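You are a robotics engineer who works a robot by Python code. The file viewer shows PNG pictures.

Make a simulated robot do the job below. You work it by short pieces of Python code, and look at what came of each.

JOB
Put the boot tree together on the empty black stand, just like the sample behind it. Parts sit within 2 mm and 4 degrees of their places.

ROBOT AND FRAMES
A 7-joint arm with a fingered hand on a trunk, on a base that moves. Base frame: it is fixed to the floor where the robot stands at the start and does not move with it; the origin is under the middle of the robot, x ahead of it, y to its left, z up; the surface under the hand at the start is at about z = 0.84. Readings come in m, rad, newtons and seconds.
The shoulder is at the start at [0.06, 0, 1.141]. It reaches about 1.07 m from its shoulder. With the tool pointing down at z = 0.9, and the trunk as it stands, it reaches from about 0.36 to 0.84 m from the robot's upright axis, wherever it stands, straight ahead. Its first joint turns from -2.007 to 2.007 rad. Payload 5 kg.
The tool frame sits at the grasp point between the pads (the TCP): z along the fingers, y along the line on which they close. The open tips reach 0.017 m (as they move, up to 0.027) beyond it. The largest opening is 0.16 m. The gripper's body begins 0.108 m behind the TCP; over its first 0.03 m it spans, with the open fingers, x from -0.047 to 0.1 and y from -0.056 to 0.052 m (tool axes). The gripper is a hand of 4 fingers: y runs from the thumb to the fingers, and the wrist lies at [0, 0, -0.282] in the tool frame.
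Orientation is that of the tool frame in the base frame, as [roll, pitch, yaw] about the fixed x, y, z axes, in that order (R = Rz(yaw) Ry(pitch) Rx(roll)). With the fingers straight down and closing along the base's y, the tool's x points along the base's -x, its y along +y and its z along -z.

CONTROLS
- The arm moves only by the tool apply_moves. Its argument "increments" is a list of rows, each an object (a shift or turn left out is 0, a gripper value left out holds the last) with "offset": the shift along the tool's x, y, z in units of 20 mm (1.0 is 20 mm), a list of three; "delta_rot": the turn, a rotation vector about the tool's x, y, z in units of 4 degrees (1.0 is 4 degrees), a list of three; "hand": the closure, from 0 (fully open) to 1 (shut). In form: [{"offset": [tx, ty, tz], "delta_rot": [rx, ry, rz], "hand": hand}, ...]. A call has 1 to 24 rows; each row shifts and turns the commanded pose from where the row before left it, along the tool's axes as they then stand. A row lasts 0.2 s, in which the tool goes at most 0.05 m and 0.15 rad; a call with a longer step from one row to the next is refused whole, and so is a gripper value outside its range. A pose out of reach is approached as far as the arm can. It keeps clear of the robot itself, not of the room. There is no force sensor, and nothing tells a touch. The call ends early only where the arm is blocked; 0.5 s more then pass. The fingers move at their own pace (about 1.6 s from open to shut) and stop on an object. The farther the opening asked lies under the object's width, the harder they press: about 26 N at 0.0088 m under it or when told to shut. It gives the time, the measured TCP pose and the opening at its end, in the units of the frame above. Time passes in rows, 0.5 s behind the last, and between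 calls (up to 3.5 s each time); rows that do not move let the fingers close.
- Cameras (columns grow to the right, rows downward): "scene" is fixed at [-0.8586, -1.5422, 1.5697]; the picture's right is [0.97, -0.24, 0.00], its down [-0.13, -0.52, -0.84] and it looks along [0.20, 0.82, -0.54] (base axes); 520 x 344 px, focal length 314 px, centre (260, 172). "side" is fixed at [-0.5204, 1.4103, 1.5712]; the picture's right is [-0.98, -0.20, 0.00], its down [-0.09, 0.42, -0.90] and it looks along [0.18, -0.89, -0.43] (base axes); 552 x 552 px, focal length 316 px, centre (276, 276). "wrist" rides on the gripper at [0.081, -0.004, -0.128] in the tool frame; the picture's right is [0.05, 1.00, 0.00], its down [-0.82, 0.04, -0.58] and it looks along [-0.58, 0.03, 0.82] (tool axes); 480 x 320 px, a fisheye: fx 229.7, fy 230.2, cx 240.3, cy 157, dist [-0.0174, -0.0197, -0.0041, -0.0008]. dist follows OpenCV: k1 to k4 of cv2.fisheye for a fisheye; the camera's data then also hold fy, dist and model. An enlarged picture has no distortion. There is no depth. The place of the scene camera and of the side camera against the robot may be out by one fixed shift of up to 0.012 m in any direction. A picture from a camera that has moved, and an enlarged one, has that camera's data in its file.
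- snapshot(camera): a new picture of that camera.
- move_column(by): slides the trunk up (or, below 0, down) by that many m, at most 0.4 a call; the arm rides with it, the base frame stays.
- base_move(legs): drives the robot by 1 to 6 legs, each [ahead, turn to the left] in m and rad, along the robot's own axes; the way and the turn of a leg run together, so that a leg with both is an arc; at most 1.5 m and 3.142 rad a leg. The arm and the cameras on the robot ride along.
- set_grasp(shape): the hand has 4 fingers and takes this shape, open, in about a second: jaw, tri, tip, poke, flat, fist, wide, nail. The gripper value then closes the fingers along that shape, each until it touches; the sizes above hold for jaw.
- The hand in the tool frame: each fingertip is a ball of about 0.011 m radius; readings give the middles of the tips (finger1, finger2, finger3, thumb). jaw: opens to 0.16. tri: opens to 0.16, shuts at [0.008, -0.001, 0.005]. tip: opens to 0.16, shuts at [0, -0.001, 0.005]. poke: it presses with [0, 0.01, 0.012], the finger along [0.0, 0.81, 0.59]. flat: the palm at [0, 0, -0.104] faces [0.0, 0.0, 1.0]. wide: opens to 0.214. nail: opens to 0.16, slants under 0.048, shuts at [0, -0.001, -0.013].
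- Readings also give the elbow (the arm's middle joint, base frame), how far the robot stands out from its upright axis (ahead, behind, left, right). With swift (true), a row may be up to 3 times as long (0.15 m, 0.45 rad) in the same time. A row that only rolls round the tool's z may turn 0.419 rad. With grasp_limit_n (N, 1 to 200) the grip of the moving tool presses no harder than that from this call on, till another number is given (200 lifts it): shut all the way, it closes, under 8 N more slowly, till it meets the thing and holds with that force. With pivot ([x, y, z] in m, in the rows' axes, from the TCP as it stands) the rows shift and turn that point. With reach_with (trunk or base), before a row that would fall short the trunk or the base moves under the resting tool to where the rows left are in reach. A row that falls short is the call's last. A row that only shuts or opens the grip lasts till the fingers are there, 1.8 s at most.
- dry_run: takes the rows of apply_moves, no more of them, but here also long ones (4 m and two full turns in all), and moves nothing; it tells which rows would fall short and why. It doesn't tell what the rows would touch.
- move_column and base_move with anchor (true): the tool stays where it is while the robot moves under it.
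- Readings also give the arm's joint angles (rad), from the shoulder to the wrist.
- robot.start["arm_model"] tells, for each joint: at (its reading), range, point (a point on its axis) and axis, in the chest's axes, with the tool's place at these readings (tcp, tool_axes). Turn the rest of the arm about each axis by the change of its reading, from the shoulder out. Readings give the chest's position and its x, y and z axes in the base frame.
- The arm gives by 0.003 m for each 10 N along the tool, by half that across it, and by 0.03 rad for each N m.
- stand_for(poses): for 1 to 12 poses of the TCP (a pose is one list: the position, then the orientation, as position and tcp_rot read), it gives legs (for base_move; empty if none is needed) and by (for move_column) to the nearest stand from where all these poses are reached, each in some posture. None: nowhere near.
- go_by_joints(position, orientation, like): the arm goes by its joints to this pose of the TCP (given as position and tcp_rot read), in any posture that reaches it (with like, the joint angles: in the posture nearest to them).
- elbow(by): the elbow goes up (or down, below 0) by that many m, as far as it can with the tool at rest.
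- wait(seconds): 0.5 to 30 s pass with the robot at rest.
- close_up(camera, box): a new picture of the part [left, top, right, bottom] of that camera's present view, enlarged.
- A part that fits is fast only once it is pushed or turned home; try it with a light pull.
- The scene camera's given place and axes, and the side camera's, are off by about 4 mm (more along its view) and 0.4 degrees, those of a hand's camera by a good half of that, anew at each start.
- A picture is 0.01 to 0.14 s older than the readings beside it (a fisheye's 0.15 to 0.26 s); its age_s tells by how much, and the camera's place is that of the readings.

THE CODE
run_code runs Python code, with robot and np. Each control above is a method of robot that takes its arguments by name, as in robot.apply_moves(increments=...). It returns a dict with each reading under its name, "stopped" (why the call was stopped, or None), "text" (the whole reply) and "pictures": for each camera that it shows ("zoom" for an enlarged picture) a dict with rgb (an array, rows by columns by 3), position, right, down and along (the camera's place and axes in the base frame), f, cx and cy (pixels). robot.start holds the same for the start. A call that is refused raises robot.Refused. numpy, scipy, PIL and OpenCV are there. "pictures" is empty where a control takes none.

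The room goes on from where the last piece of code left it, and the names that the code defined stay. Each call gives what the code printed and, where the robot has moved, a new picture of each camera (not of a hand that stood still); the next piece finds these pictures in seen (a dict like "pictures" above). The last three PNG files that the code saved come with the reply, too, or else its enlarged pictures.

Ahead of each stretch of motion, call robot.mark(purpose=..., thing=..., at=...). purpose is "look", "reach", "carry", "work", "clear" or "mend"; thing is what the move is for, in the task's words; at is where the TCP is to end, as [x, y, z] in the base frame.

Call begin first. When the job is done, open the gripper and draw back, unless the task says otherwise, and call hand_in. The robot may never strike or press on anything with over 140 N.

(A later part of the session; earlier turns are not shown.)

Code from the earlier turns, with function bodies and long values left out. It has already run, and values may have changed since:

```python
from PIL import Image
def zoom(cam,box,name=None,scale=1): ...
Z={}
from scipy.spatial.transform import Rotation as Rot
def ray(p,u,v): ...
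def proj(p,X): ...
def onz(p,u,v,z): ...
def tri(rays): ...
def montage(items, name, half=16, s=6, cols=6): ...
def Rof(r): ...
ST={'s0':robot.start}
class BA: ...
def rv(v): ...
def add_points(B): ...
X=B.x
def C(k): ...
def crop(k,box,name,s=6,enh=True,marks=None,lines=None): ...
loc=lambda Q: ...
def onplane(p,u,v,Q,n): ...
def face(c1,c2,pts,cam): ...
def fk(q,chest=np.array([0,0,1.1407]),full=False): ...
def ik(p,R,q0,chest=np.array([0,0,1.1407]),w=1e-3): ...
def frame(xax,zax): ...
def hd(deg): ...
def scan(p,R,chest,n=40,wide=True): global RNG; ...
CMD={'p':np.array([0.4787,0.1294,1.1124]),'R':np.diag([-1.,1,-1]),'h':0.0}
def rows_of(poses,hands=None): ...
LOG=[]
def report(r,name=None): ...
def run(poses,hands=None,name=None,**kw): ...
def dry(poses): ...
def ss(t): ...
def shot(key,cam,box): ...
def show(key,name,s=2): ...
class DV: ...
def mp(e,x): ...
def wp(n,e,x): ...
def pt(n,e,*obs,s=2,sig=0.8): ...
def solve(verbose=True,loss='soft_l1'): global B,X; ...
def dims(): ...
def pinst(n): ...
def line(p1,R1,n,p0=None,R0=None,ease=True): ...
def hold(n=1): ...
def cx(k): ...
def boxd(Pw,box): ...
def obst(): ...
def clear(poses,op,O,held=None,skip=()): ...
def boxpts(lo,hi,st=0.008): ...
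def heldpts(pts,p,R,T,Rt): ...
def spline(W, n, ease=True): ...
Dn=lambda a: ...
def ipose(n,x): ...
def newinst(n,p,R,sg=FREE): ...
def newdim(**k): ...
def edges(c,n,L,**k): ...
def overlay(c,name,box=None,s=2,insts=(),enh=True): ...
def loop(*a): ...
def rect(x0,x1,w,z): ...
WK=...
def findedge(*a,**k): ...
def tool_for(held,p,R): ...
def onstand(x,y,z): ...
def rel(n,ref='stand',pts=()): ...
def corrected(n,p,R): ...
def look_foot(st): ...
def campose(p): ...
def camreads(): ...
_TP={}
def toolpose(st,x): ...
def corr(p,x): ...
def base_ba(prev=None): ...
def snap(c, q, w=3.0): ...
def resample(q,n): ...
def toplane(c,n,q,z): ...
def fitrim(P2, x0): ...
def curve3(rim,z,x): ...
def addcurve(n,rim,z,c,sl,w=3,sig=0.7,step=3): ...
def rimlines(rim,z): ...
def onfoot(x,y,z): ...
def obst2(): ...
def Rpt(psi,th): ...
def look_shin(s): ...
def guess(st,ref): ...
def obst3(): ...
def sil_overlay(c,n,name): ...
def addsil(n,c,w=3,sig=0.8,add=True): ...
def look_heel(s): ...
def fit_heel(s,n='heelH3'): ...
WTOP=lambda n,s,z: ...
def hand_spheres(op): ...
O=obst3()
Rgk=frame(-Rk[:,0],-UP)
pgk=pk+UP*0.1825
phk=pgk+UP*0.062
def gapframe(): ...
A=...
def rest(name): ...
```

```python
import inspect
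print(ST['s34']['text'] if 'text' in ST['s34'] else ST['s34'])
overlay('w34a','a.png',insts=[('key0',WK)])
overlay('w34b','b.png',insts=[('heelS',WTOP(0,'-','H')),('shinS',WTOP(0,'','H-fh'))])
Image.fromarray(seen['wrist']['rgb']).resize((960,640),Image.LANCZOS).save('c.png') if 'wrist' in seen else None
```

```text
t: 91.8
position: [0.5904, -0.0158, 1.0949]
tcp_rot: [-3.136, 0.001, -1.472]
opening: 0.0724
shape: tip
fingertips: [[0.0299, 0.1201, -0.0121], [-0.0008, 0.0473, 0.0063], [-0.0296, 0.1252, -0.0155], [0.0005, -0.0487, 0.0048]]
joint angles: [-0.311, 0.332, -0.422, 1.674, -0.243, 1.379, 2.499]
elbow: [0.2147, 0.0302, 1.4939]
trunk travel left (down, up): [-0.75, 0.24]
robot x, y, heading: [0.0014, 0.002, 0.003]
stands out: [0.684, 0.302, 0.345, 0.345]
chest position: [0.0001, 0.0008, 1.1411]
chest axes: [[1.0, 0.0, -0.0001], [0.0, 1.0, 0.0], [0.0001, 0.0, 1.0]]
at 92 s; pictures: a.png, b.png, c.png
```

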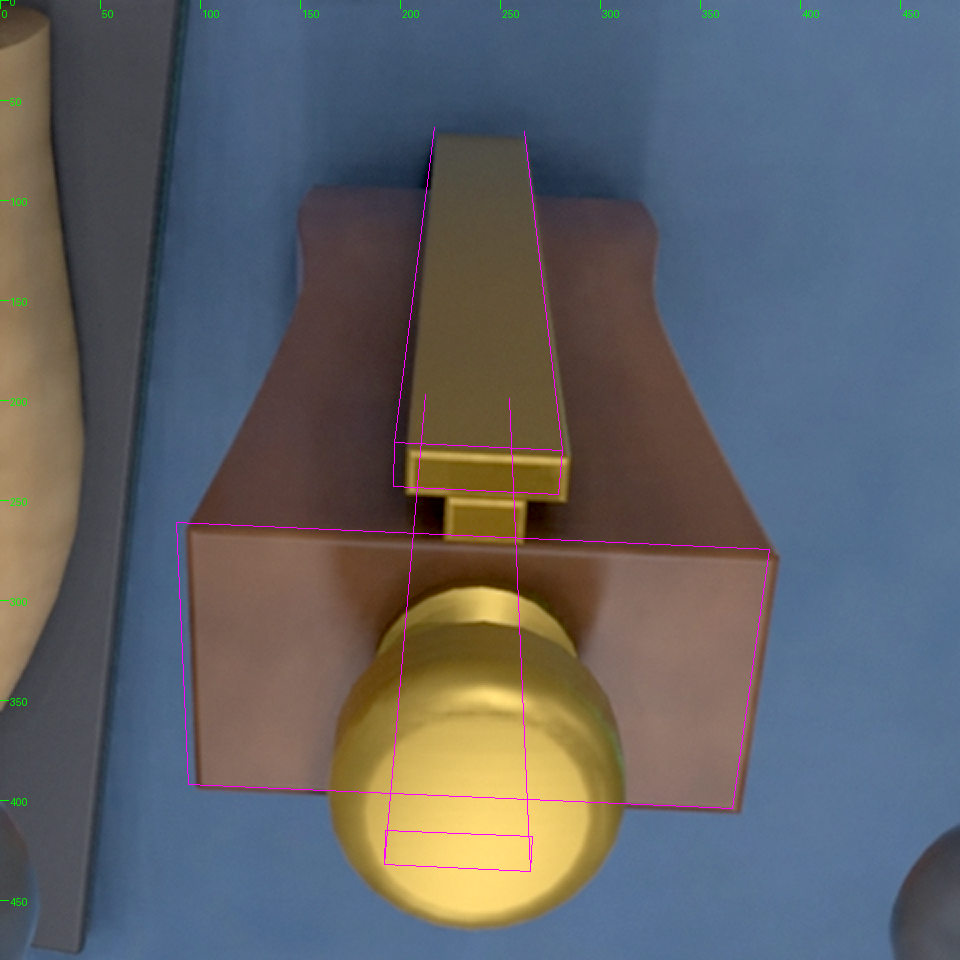

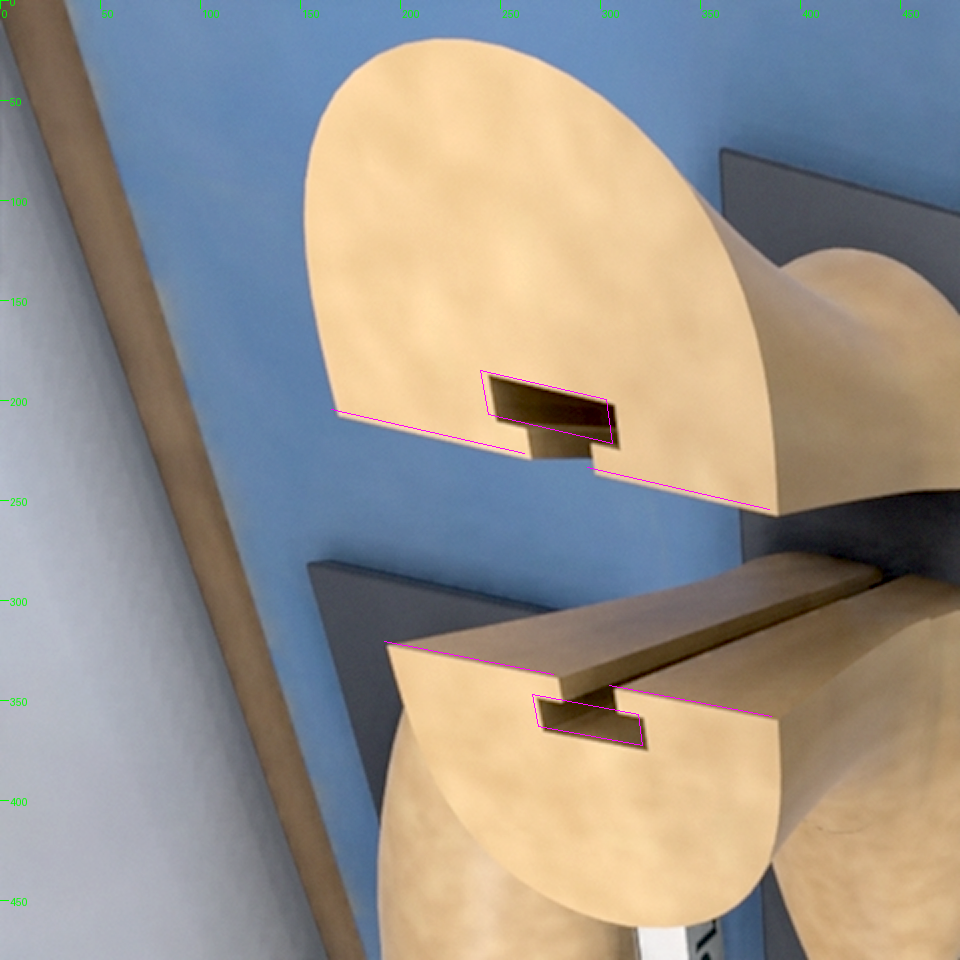

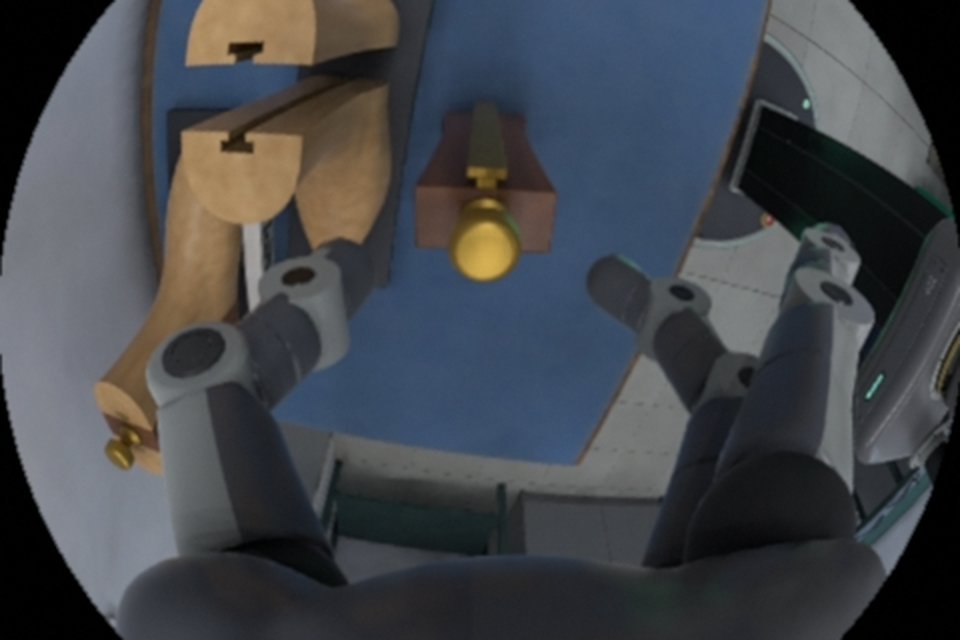

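```python
pt('key0','-kt,-sw,H',('w34a',189,527)); pt('key0','-kt,sw,H',('w34a',778,555)); pt('key0','kt,sw,H',('w34a',740,812)); pt('key0','kt,-sw,H',('w34a',196,788))
pt('key0','-kt-rd1,-rw,H',('w34a',407,449),sig=1.2); pt('key0','-kt-rd1,rw,H',('w34a',569,455),sig=1.2)
for e,u,v in [('0,-sw,H',339,416),('0,sw,H',778,516),('-hd,-hw,H',488,375),('-hd,hw,H',614,405),('-nd,hw,H',620,449),('-nd,-hw,H',496,420)]: pt('heelS',e,('w34b',u,v))
for e,u,v in [('0,-sw,H-fh',387,645),('0,sw,H-fh',778,719),('nd,-hw,H-fh',537,698),('nd,hw,H-fh',642,718),('hd,hw,H-fh',647,750),('hd,-hw,H-fh',543,731)]: pt('shinS',e,('w34b',u,v))
solve(verbose=False)
print(X['pose s34']); dims()
for n in ['key0','heelS','shinS']: pinst(n)
overlay('w34a','a.png',insts=[('key0',WK)])
overlay('w34b','b.png',insts=[('heelS',WTOP(0,'-','H')),('shinS',WTOP(0,'','H-fh'))])
T,Rt=toolpose('s34',X); print('tool true-cmd',(T-CMD['p'])*1000, Rot.from_matrix(Rt@CMD['R'].T).as_rotvec()*1000)
for e in ['0,0,H','0,0,0','0,sw,H','0,-sw,H']: print(e,(Rt.T@(wp('key0',e,X)-T)*1000).round(2))
```

```text
[ 0.0009  0.0028  0.0017  0.001  -0.0005 -0.0003]
sL=139.0(0.2), sW=49.1(0.2), sT=11.7(0.3), lx0=-12.4(0.4), lx1=42.2(0.4), lw=9.9(0.1), lh=13.3(0.3), c=1.4(0.1), px0=-110.3(0.4), px1=-96.5(0.4), pw=7.9(0.1), ph=15.2(0.4), fh=70.1(0.1), fw=27.0(0.1), fb=25.6(0.7), nw=4.3(0.0), nd=3.8(0.1), hw=8.3(0.0), hd=8.8(0.1), tx0=15.8(0.2), tx1=33.9(0.1), tw=8.9(0.0), th=12.8(0.1), H=189.9(0.2), sw=29.9(0.1), mx0=16.2(0.2), mx1=34.2(0.2), mw=9.1(0.1), bw=25.8(0.6), ox0=16.5(0.4), ox1=29.9(0.2), ow=8.0(0.1), kt=14.6(0.1), rw=8.0(0.1), rn=4.0(0.3), rd0=4.6(0.3), rd1=9.0(0.1), kx=-64.6(0.3), cz=3.0(0.1), cs=1.4(0.1), toex=171.3(0.5), toez=16.1(2.8), sW2=49.5(0.1), hb1=30.8(0.1), hb2=27.6(0.1)
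key0 [ 0.591  -0.0165  0.8511] x [-0.1029  0.9947  0.    ] z [-0. -0.  1.] hdg x 95.91 z -124.61 sd [0.2 0.2 2.4 0.2 0.2 0.2]
heelS [ 0.6953 -0.0796  0.8636] x [0.049  0.9988 0.0013] z [-0.0026 -0.0011  1.    ] hdg x 87.19 z -156.48 sd [1.4 1.3 2.9 0.3 0.3 0.2]
shinS [ 0.6978 -0.0502  0.9335] x [0.035  0.9994 0.0013] z [-0.0007 -0.0013  1.    ] hdg x 87.99 z -118.92 sd [1.1 1.  3.3 0.2 0.2 0.2]
tool true-cmd [ 0.2497  0.2221 -0.9491] [ 2.4429 -2.6614 -3.533 ]
0,0,H [ 0.36  0.54 53.7 ]
0,0,0 [  0.77   1.08 243.57]
0,sw,H [ 0.44 30.42 53.61]
0,-sw,H [  0.29 -29.35  53.78]
at 92 s; pictures: a.png, b.png
```

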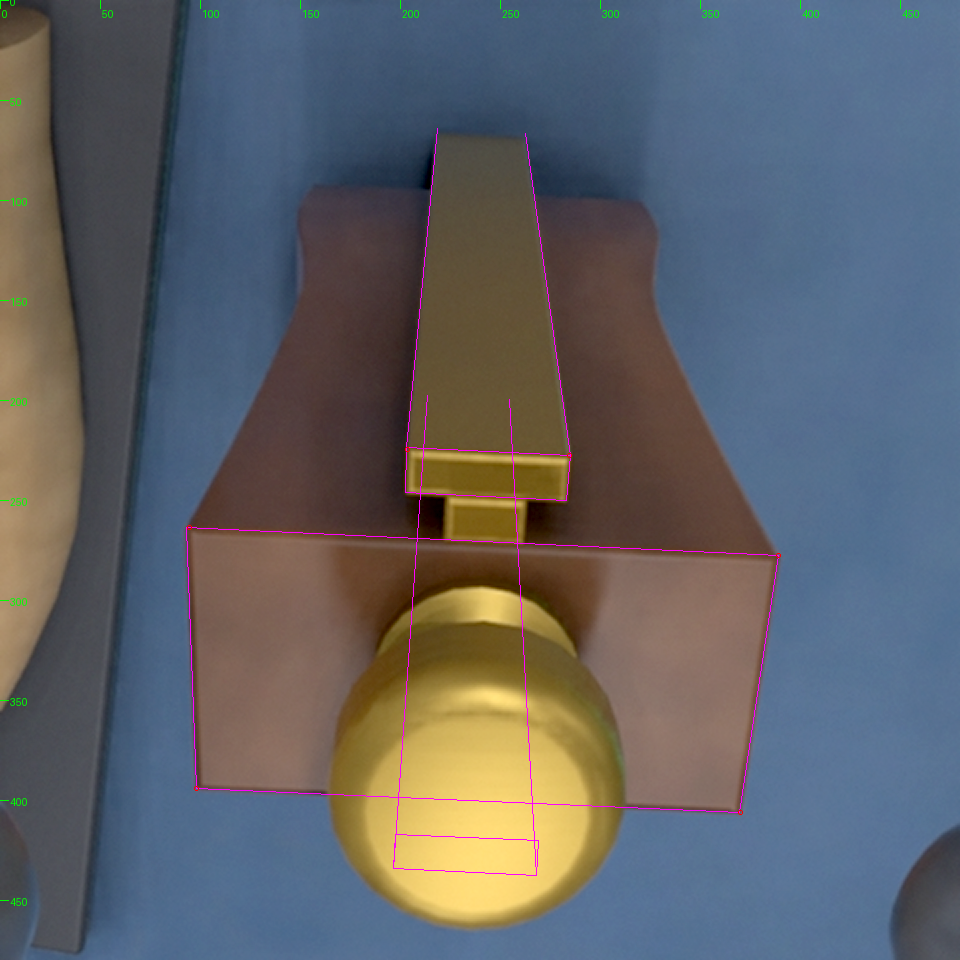

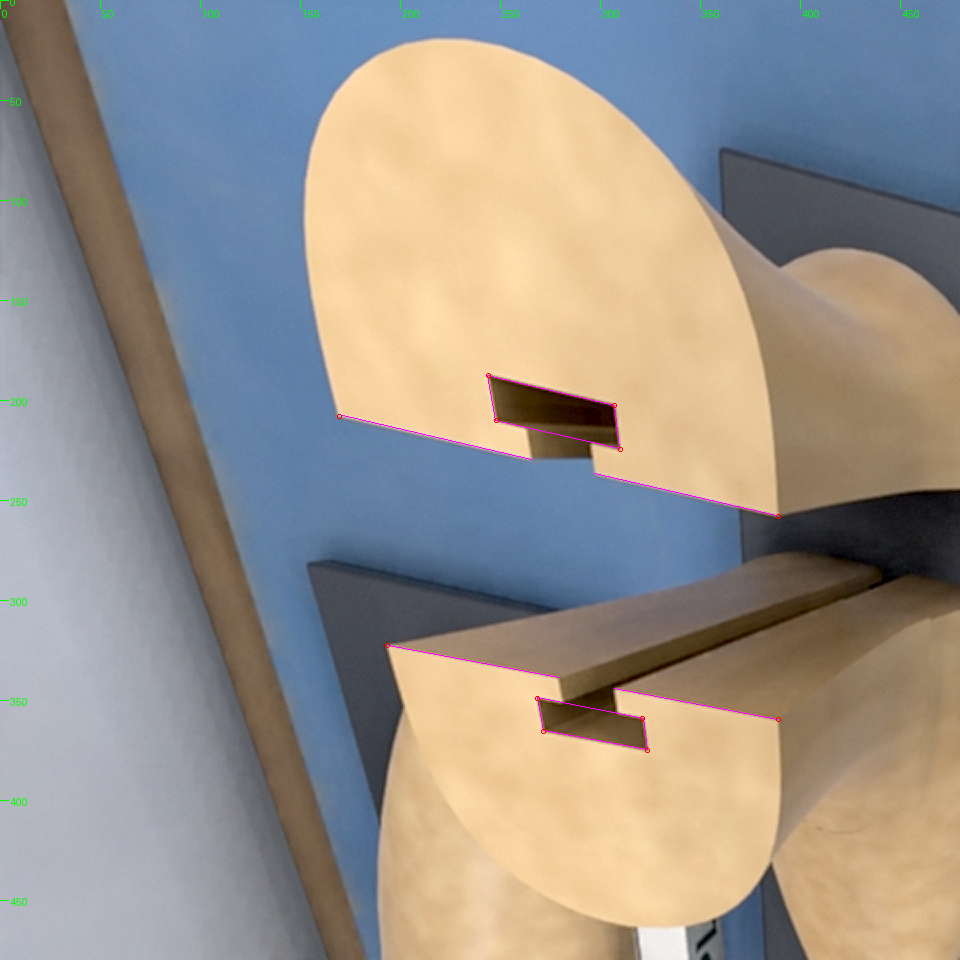

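```python
Rg=CMD['R']
pg2=pgk+Rg@np.array([0.0004,0.0012,0])+np.array([0,0,0.0005])
P=line(pg2,Rg,6)
clear(P,0.072,O,skip=('key',))
robot.mark(purpose='reach',thing='key of the boot tree',at=[float(a) for a in pg2])
r=run(P,None,'s35a')
rest('s35')
shot('w35a','wrist',[160,60,320,220]); shot('sc35','scene',[410,60,497,122]); shot('sd35','side',[95,205,175,285])
overlay('w35a','a.png',insts=[('key0',WK)]); overlay('sc35','b.png',insts=[('key0',WK)]); overlay('sd35','c.png',insts=[('key0',WK)])
```

```text
hand-shinS 6@5; hand-heelS 56@5
t 93.3 stopped None pos [0.5911, -0.0195, 1.0337] meas-cmd mm [ 1.1 -2.5 -0.4] mrad [ 2.3 -2.4 -0.3] open 0.0724
 q [-0.298, 0.391, -0.414, 1.758, -0.148, 1.208, 2.525] elbow [0.2369, 0.0412, 1.4874] chest [0.0003, 0.0008, 1.1411]
 tips [[0.0299, 0.1201, -0.0121], [-0.0008, 0.0473, 0.0063], [-0.0296, 0.1252, -0.0155], [0.0005, -0.0487, 0.0048]]
 fk-cmd [ 1.  -0.9  0.3] [ 3.6 -2.4 -3.3]
t 93.8 stopped None pos [0.5909, -0.0197, 1.0341] meas-cmd mm [ 0.9 -2.7  0. ] mrad [ 0.4 -3.6 -0.3] open 0.0724
 q [-0.298, 0.391, -0.414, 1.759, -0.148, 1.208, 2.525] elbow [0.238, 0.036, 1.4859] chest [0.0001, 0.0008, 1.1411]
 tips [[0.0299, 0.1201, -0.0121], [-0.0008, 0.0473, 0.0063], [-0.0296, 0.1252, -0.0155], [0.0005, -0.0487, 0.0048]]
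 fk-cmd [ 0.4 -0.9 -0.1] [ 3.7 -1.4 -3.4]
at 94 s; pictures: scene, wrist, side, a.png, b.png, c.png
```

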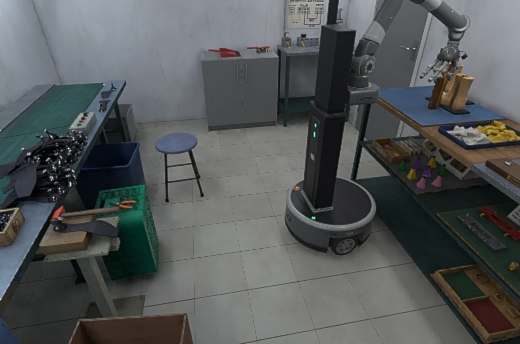

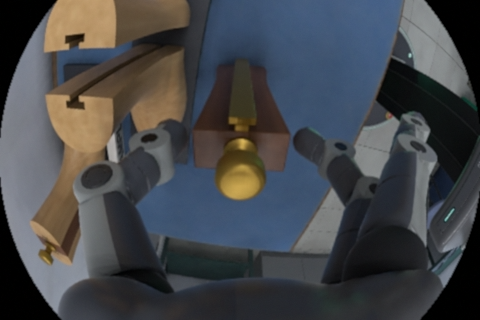

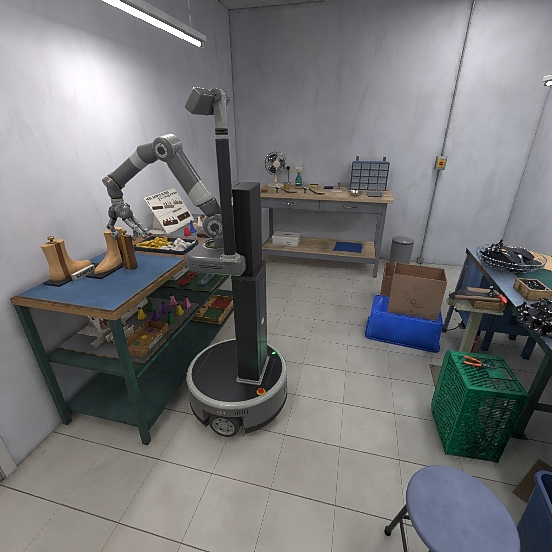

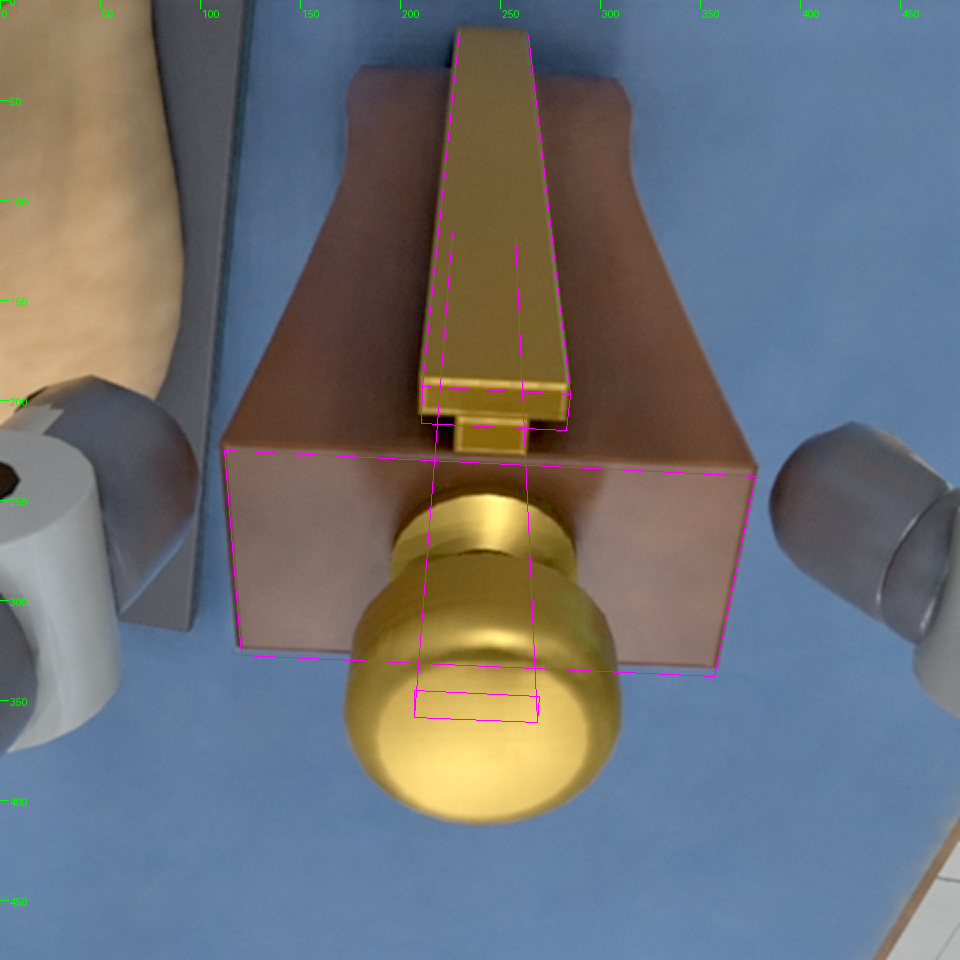

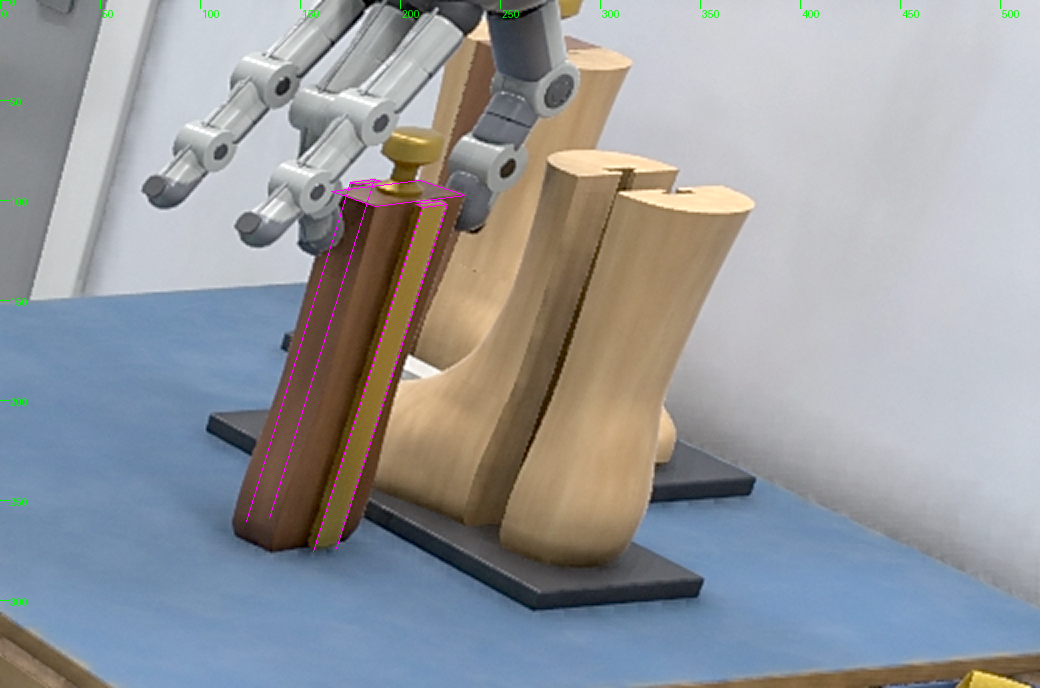

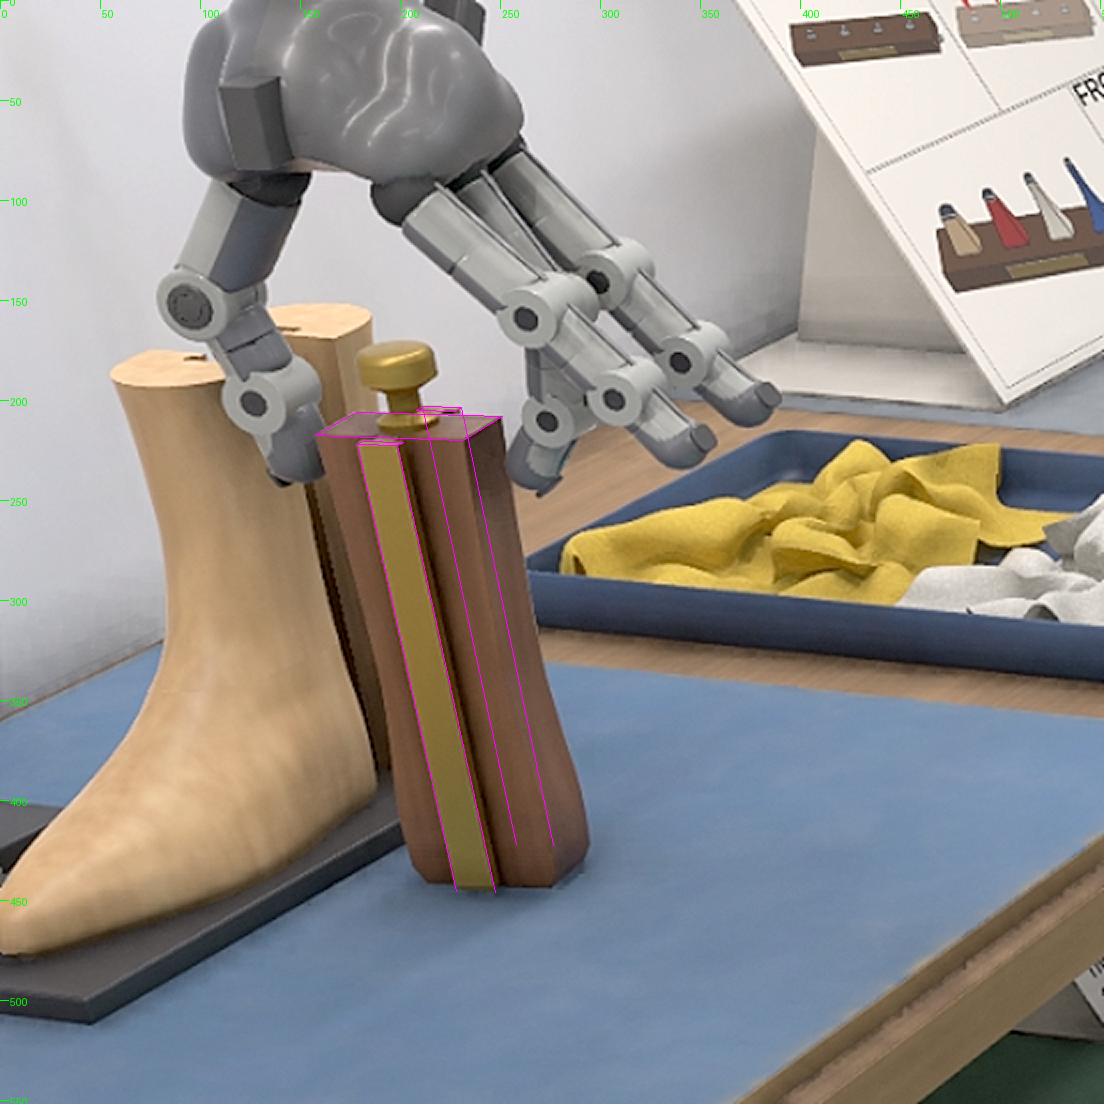

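```python
pt('key0','-kt,-sw,H',('w35a',221,443)); pt('key0','-kt,sw,H',('w35a',757,466)); pt('key0','kt,sw,H',('w35a',716,668)); pt('key0','kt,-sw,H',('w35a',237,647))
pt('key0','-kt-rd1,-rw,H',('w35a',420,377),sig=1.2); pt('key0','-kt-rd1,rw,H',('w35a',570,382),sig=1.2)
solve(verbose=False)
print(X['pose s35'])
edges('w35a','key0',[('-kt-rd1,rw,10','-kt-rd1,rw,H-3'),('-kt-rd1,-rw,10','-kt-rd1,-rw,H-3')],w=3,sig=1.0)
solve(verbose=False)
T,Rt=toolpose('s35',X); print('tool true-cmd',(T-CMD['p'])*1000, Rot.from_matrix(Rt@CMD['R'].T).as_rotvec()*1000)
for e in ['0,0,H','0,0,0','0,sw,H','0,-sw,H']: print(e,(Rt.T@(wp('key0',e,X)-T)*1000).round(2))
overlay('w35a','a.png',insts=[('key0',WK)])
print([ (l[0],l[3]['fingertips'],l[3]['opening']) for l in LOG[-30:] if l[3].get('shape')=='tip'][:8])
```

```text
[ 0.0017  0.0017 -0.0006 -0.0004  0.0013 -0.0005]
w35a key0 [(-0.3, -0.1, 0.03), (0.4, 0.1, 0.03)]
tool true-cmd [ 0.5554 -1.3412 -0.4647] [ 2.1293 -1.8415 -0.8388]
0,0,H [-1.69 -0.7  -7.29]
0,0,0 [ -1.33  -0.31 182.56]
0,sw,H [-1.68 29.19 -7.35]
0,-sw,H [ -1.69 -30.59  -7.23]
[('s32', [[0.0299, 0.1201, -0.0121], [0.0004, 0.0897, 0.007], [-0.0298, 0.1191, -0.01], [0.0007, -0.0889, 0.006]], 0.1603), ('s33', [[0.0299, 0.1201, -0.0121], [-0.0008, 0.0473, 0.0063], [-0.0296, 0.1252, -0.0155], [0.0005, -0.0487, 0.0048]], 0.0724), ('s34', [[0.0299, 0.1201, -0.0121], [-0.0008, 0.0473, 0.0063], [-0.0296, 0.1252, -0.0155], [0.0005, -0.0487, 0.0048]], 0.0724), ('s35a', [[0.0299, 0.1201, -0.0121], [-0.0008, 0.0473, 0.0063], [-0.0296, 0.1252, -0.0155], [0.0005, -0.0487, 0.0048]], 0.0724), ('s35', [[0.0299, 0.1201, -0.0121], [-0.0008, 0.0473, 0.0063], [-0.0296, 0.1252, -0.0155], [0.0005, -0.0487, 0.0048]], 0.0724)]
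at 94 s; pictures: a.png
```

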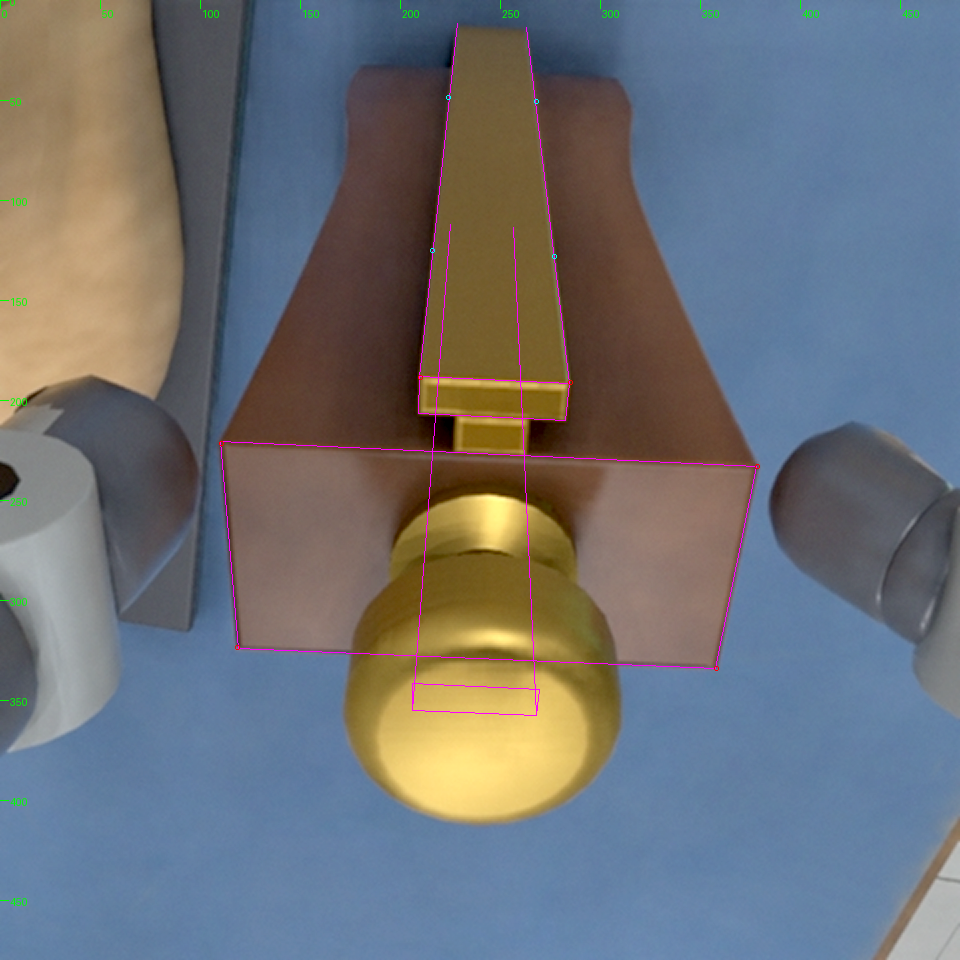

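```python
pg3=CMD['p']+Rg@np.array([-0.0012,0,0])
robot.mark(purpose='reach',thing='key of the boot tree',at=[float(a) for a in pg3])
P=[(pg3,Rg),(pg3,Rg)]
r=run(P,[None,1.0],'s36a')
rest('s36')
shot('w36a','wrist',[160,60,320,220]); shot('sc36','scene',[410,60,497,122]); shot('sd36','side',[95,205,175,285])
overlay('w36a','a.png',insts=[('key0',WK)]); overlay('sc36','b.png',insts=[('key0',WK)]); overlay('sd36','c.png',insts=[('key0',WK)])
```

```text
t 95.5 stopped None pos [0.5897, -0.0155, 1.0324] meas-cmd mm [-0.1  0.3 -1.7] mrad [ 0.3 -2.6 -0.3] open 0.0524
 q [-0.302, 0.389, -0.414, 1.761, -0.148, 1.204, 2.529] elbow [0.238, 0.036, 1.4859] chest [0.0002, 0.0008, 1.1411]
 tips [[0.0302, 0.1065, -0.0004], [-0.0008, 0.0359, 0.0056], [-0.0293, 0.1136, -0.0062], [0.0001, -0.0395, 0.0037]]
 fk-cmd [ 0.8 -0.4  0.2] [ 2.7 -4.4 -1.7]
t 96.0 stopped None pos [0.5897, -0.0155, 1.0324] meas-cmd mm [-0.1  0.3 -1.7] mrad [ 0.3 -2.6 -0.3] open 0.0524
 q [-0.302, 0.389, -0.414, 1.761, -0.148, 1.206, 2.529] elbow [0.2374, 0.0414, 1.4872] chest [0.0002, 0.0008, 1.1411]
 tips [[0.0302, 0.1038, 0.0015], [-0.0008, 0.0359, 0.0056], [-0.0297, 0.1021, 0.002], [-0.0005, -0.0391, 0.0034]]
 fk-cmd [ 0.4 -0.2  0.2] [ 3.6 -2.9 -2.7]
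at 96 s; pictures: scene, wrist, side, a.png, b.png, c.png
```

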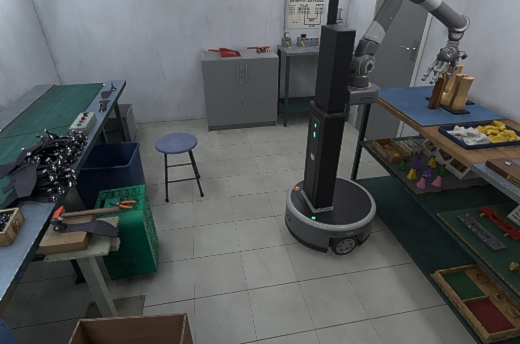

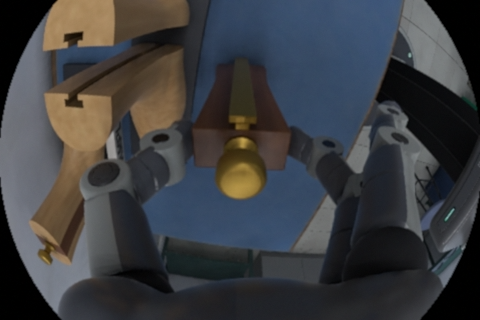

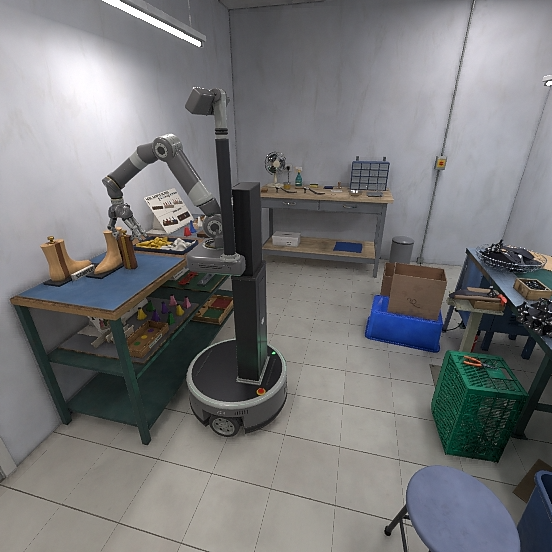

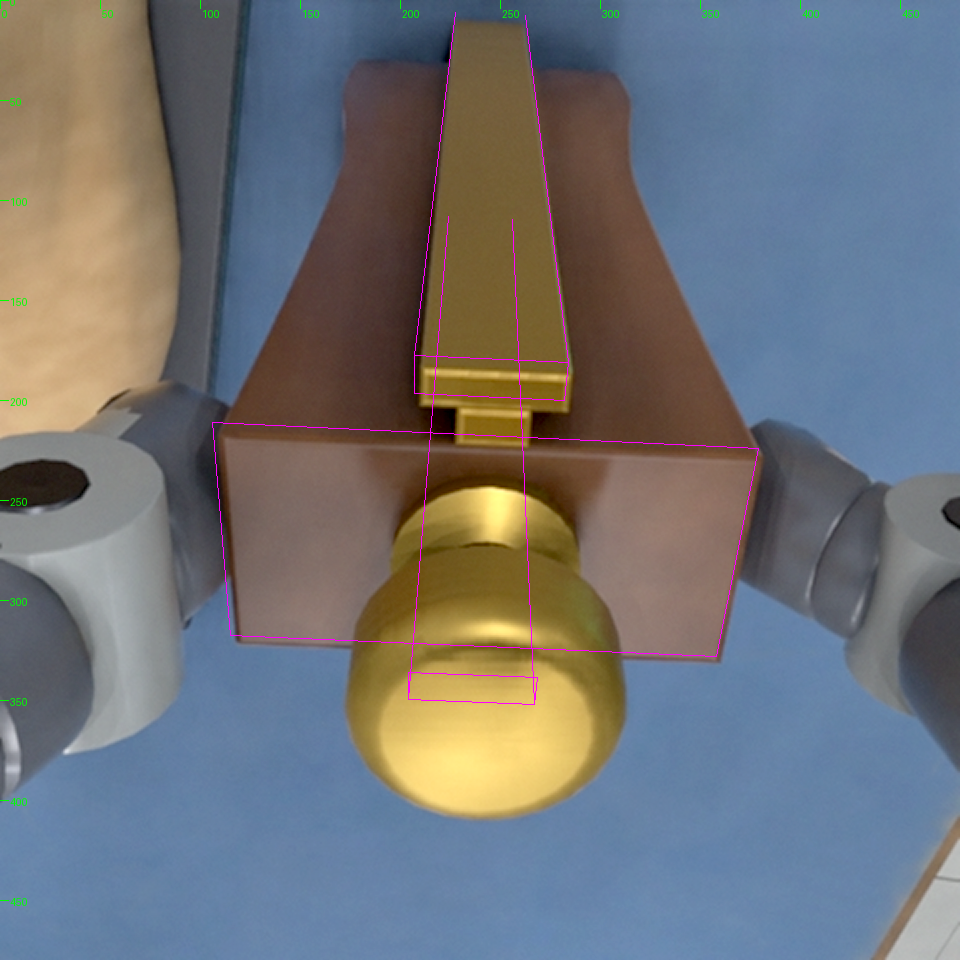

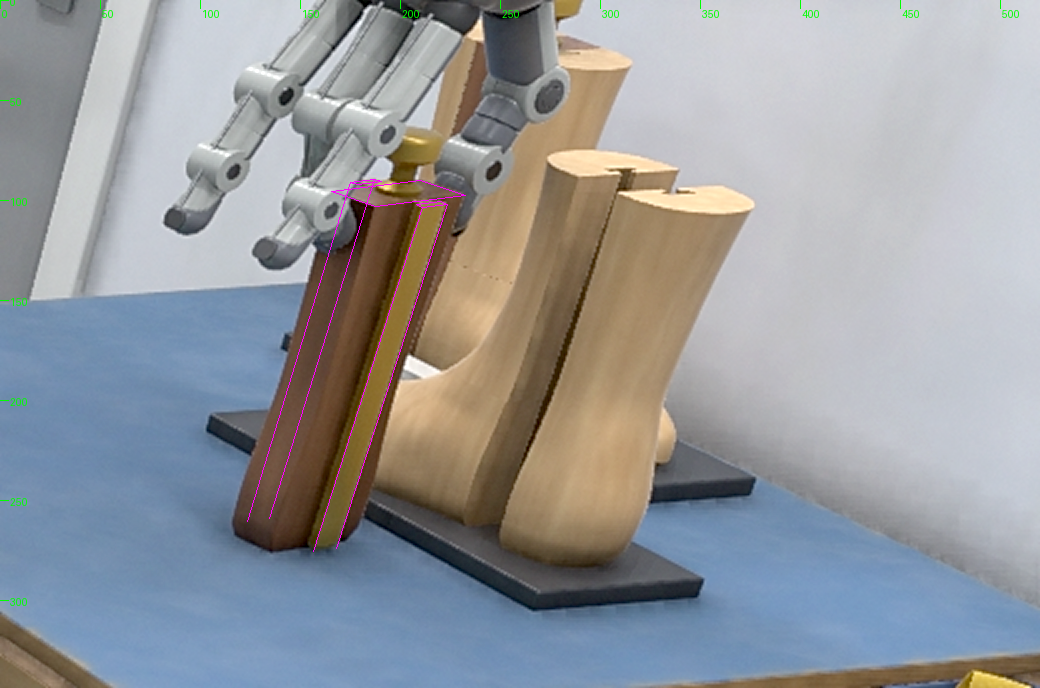

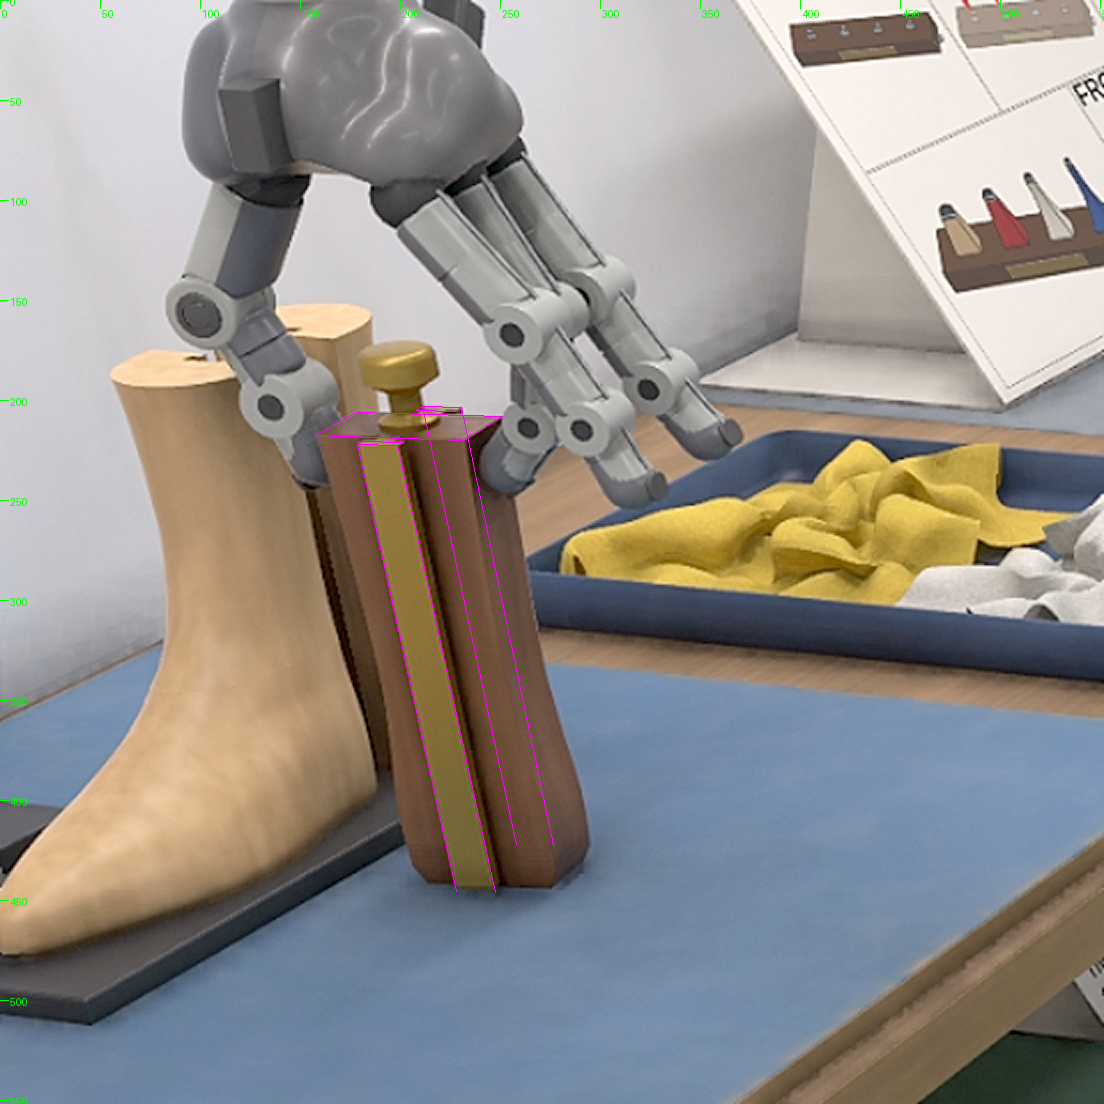

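```python
p1=CMD['p']+np.array([0,0,0.012])
robot.mark(purpose='carry',thing='key of the boot tree',at=[float(a) for a in p1])
r=run(line(p1,Rg,3),None,'s37a')
rest('s37')
shot('w37a','wrist',[160,60,320,220]); shot('sc37','scene',[410,60,497,122]); shot('sd37','side',[95,205,175,285])
# held instance
T,Rt=toolpose('s35',X); pk,Rk=ipose('key0',X)
newinst('keyH',Rt.T@(pk-T)+np.array([0.001,0,0]),Rt.T@Rk,[0.03,0.03,0.03,0.003,0.003,0.003])
overlay('w37a','a.png',insts=[('keyH@s37',WK)]); overlay('sc37','b.png',insts=[('keyH@s37',WK)]); overlay('sd37','c.png',insts=[('keyH@s37',WK)])
```

```text
t 97.2 stopped None pos [0.5906, -0.0156, 1.0454] meas-cmd mm [ 0.8  0.2 -0.7] mrad [ 3.1 -1.3 -2.3] open 0.0524
 q [-0.307, 0.377, -0.417, 1.745, -0.168, 1.239, 2.525] elbow [0.2332, 0.0384, 1.4868] chest [0.0003, 0.0008, 1.1411]
 tips [[0.0298, 0.1041, 0.0011], [-0.0008, 0.0359, 0.0056], [-0.0301, 0.098, 0.0034], [-0.0005, -0.0391, 0.0034]]
 fk-cmd [1.  0.7 0.1] [ 1.8 -2.5 -0.4]
t 97.7 stopped None pos [0.5907, -0.0156, 1.0454] meas-cmd mm [ 0.9  0.2 -0.7] mrad [ 2.4 -3.4 -1.3] open 0.0524
 q [-0.307, 0.377, -0.417, 1.745, -0.168, 1.239, 2.525] elbow [0.2332, 0.0384, 1.4868] chest [0.0003, 0.0008, 1.1411]
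 tips [[0.0298, 0.1041, 0.0011], [-0.0008, 0.0359, 0.0056], [-0.0301, 0.098, 0.0034], [-0.0005, -0.0391, 0.0034]]
 fk-cmd [1.  0.7 0.1] [ 1.8 -2.5 -0.4]
at 98 s; pictures: scene, wrist, side, a.png, b.png, c.png
```

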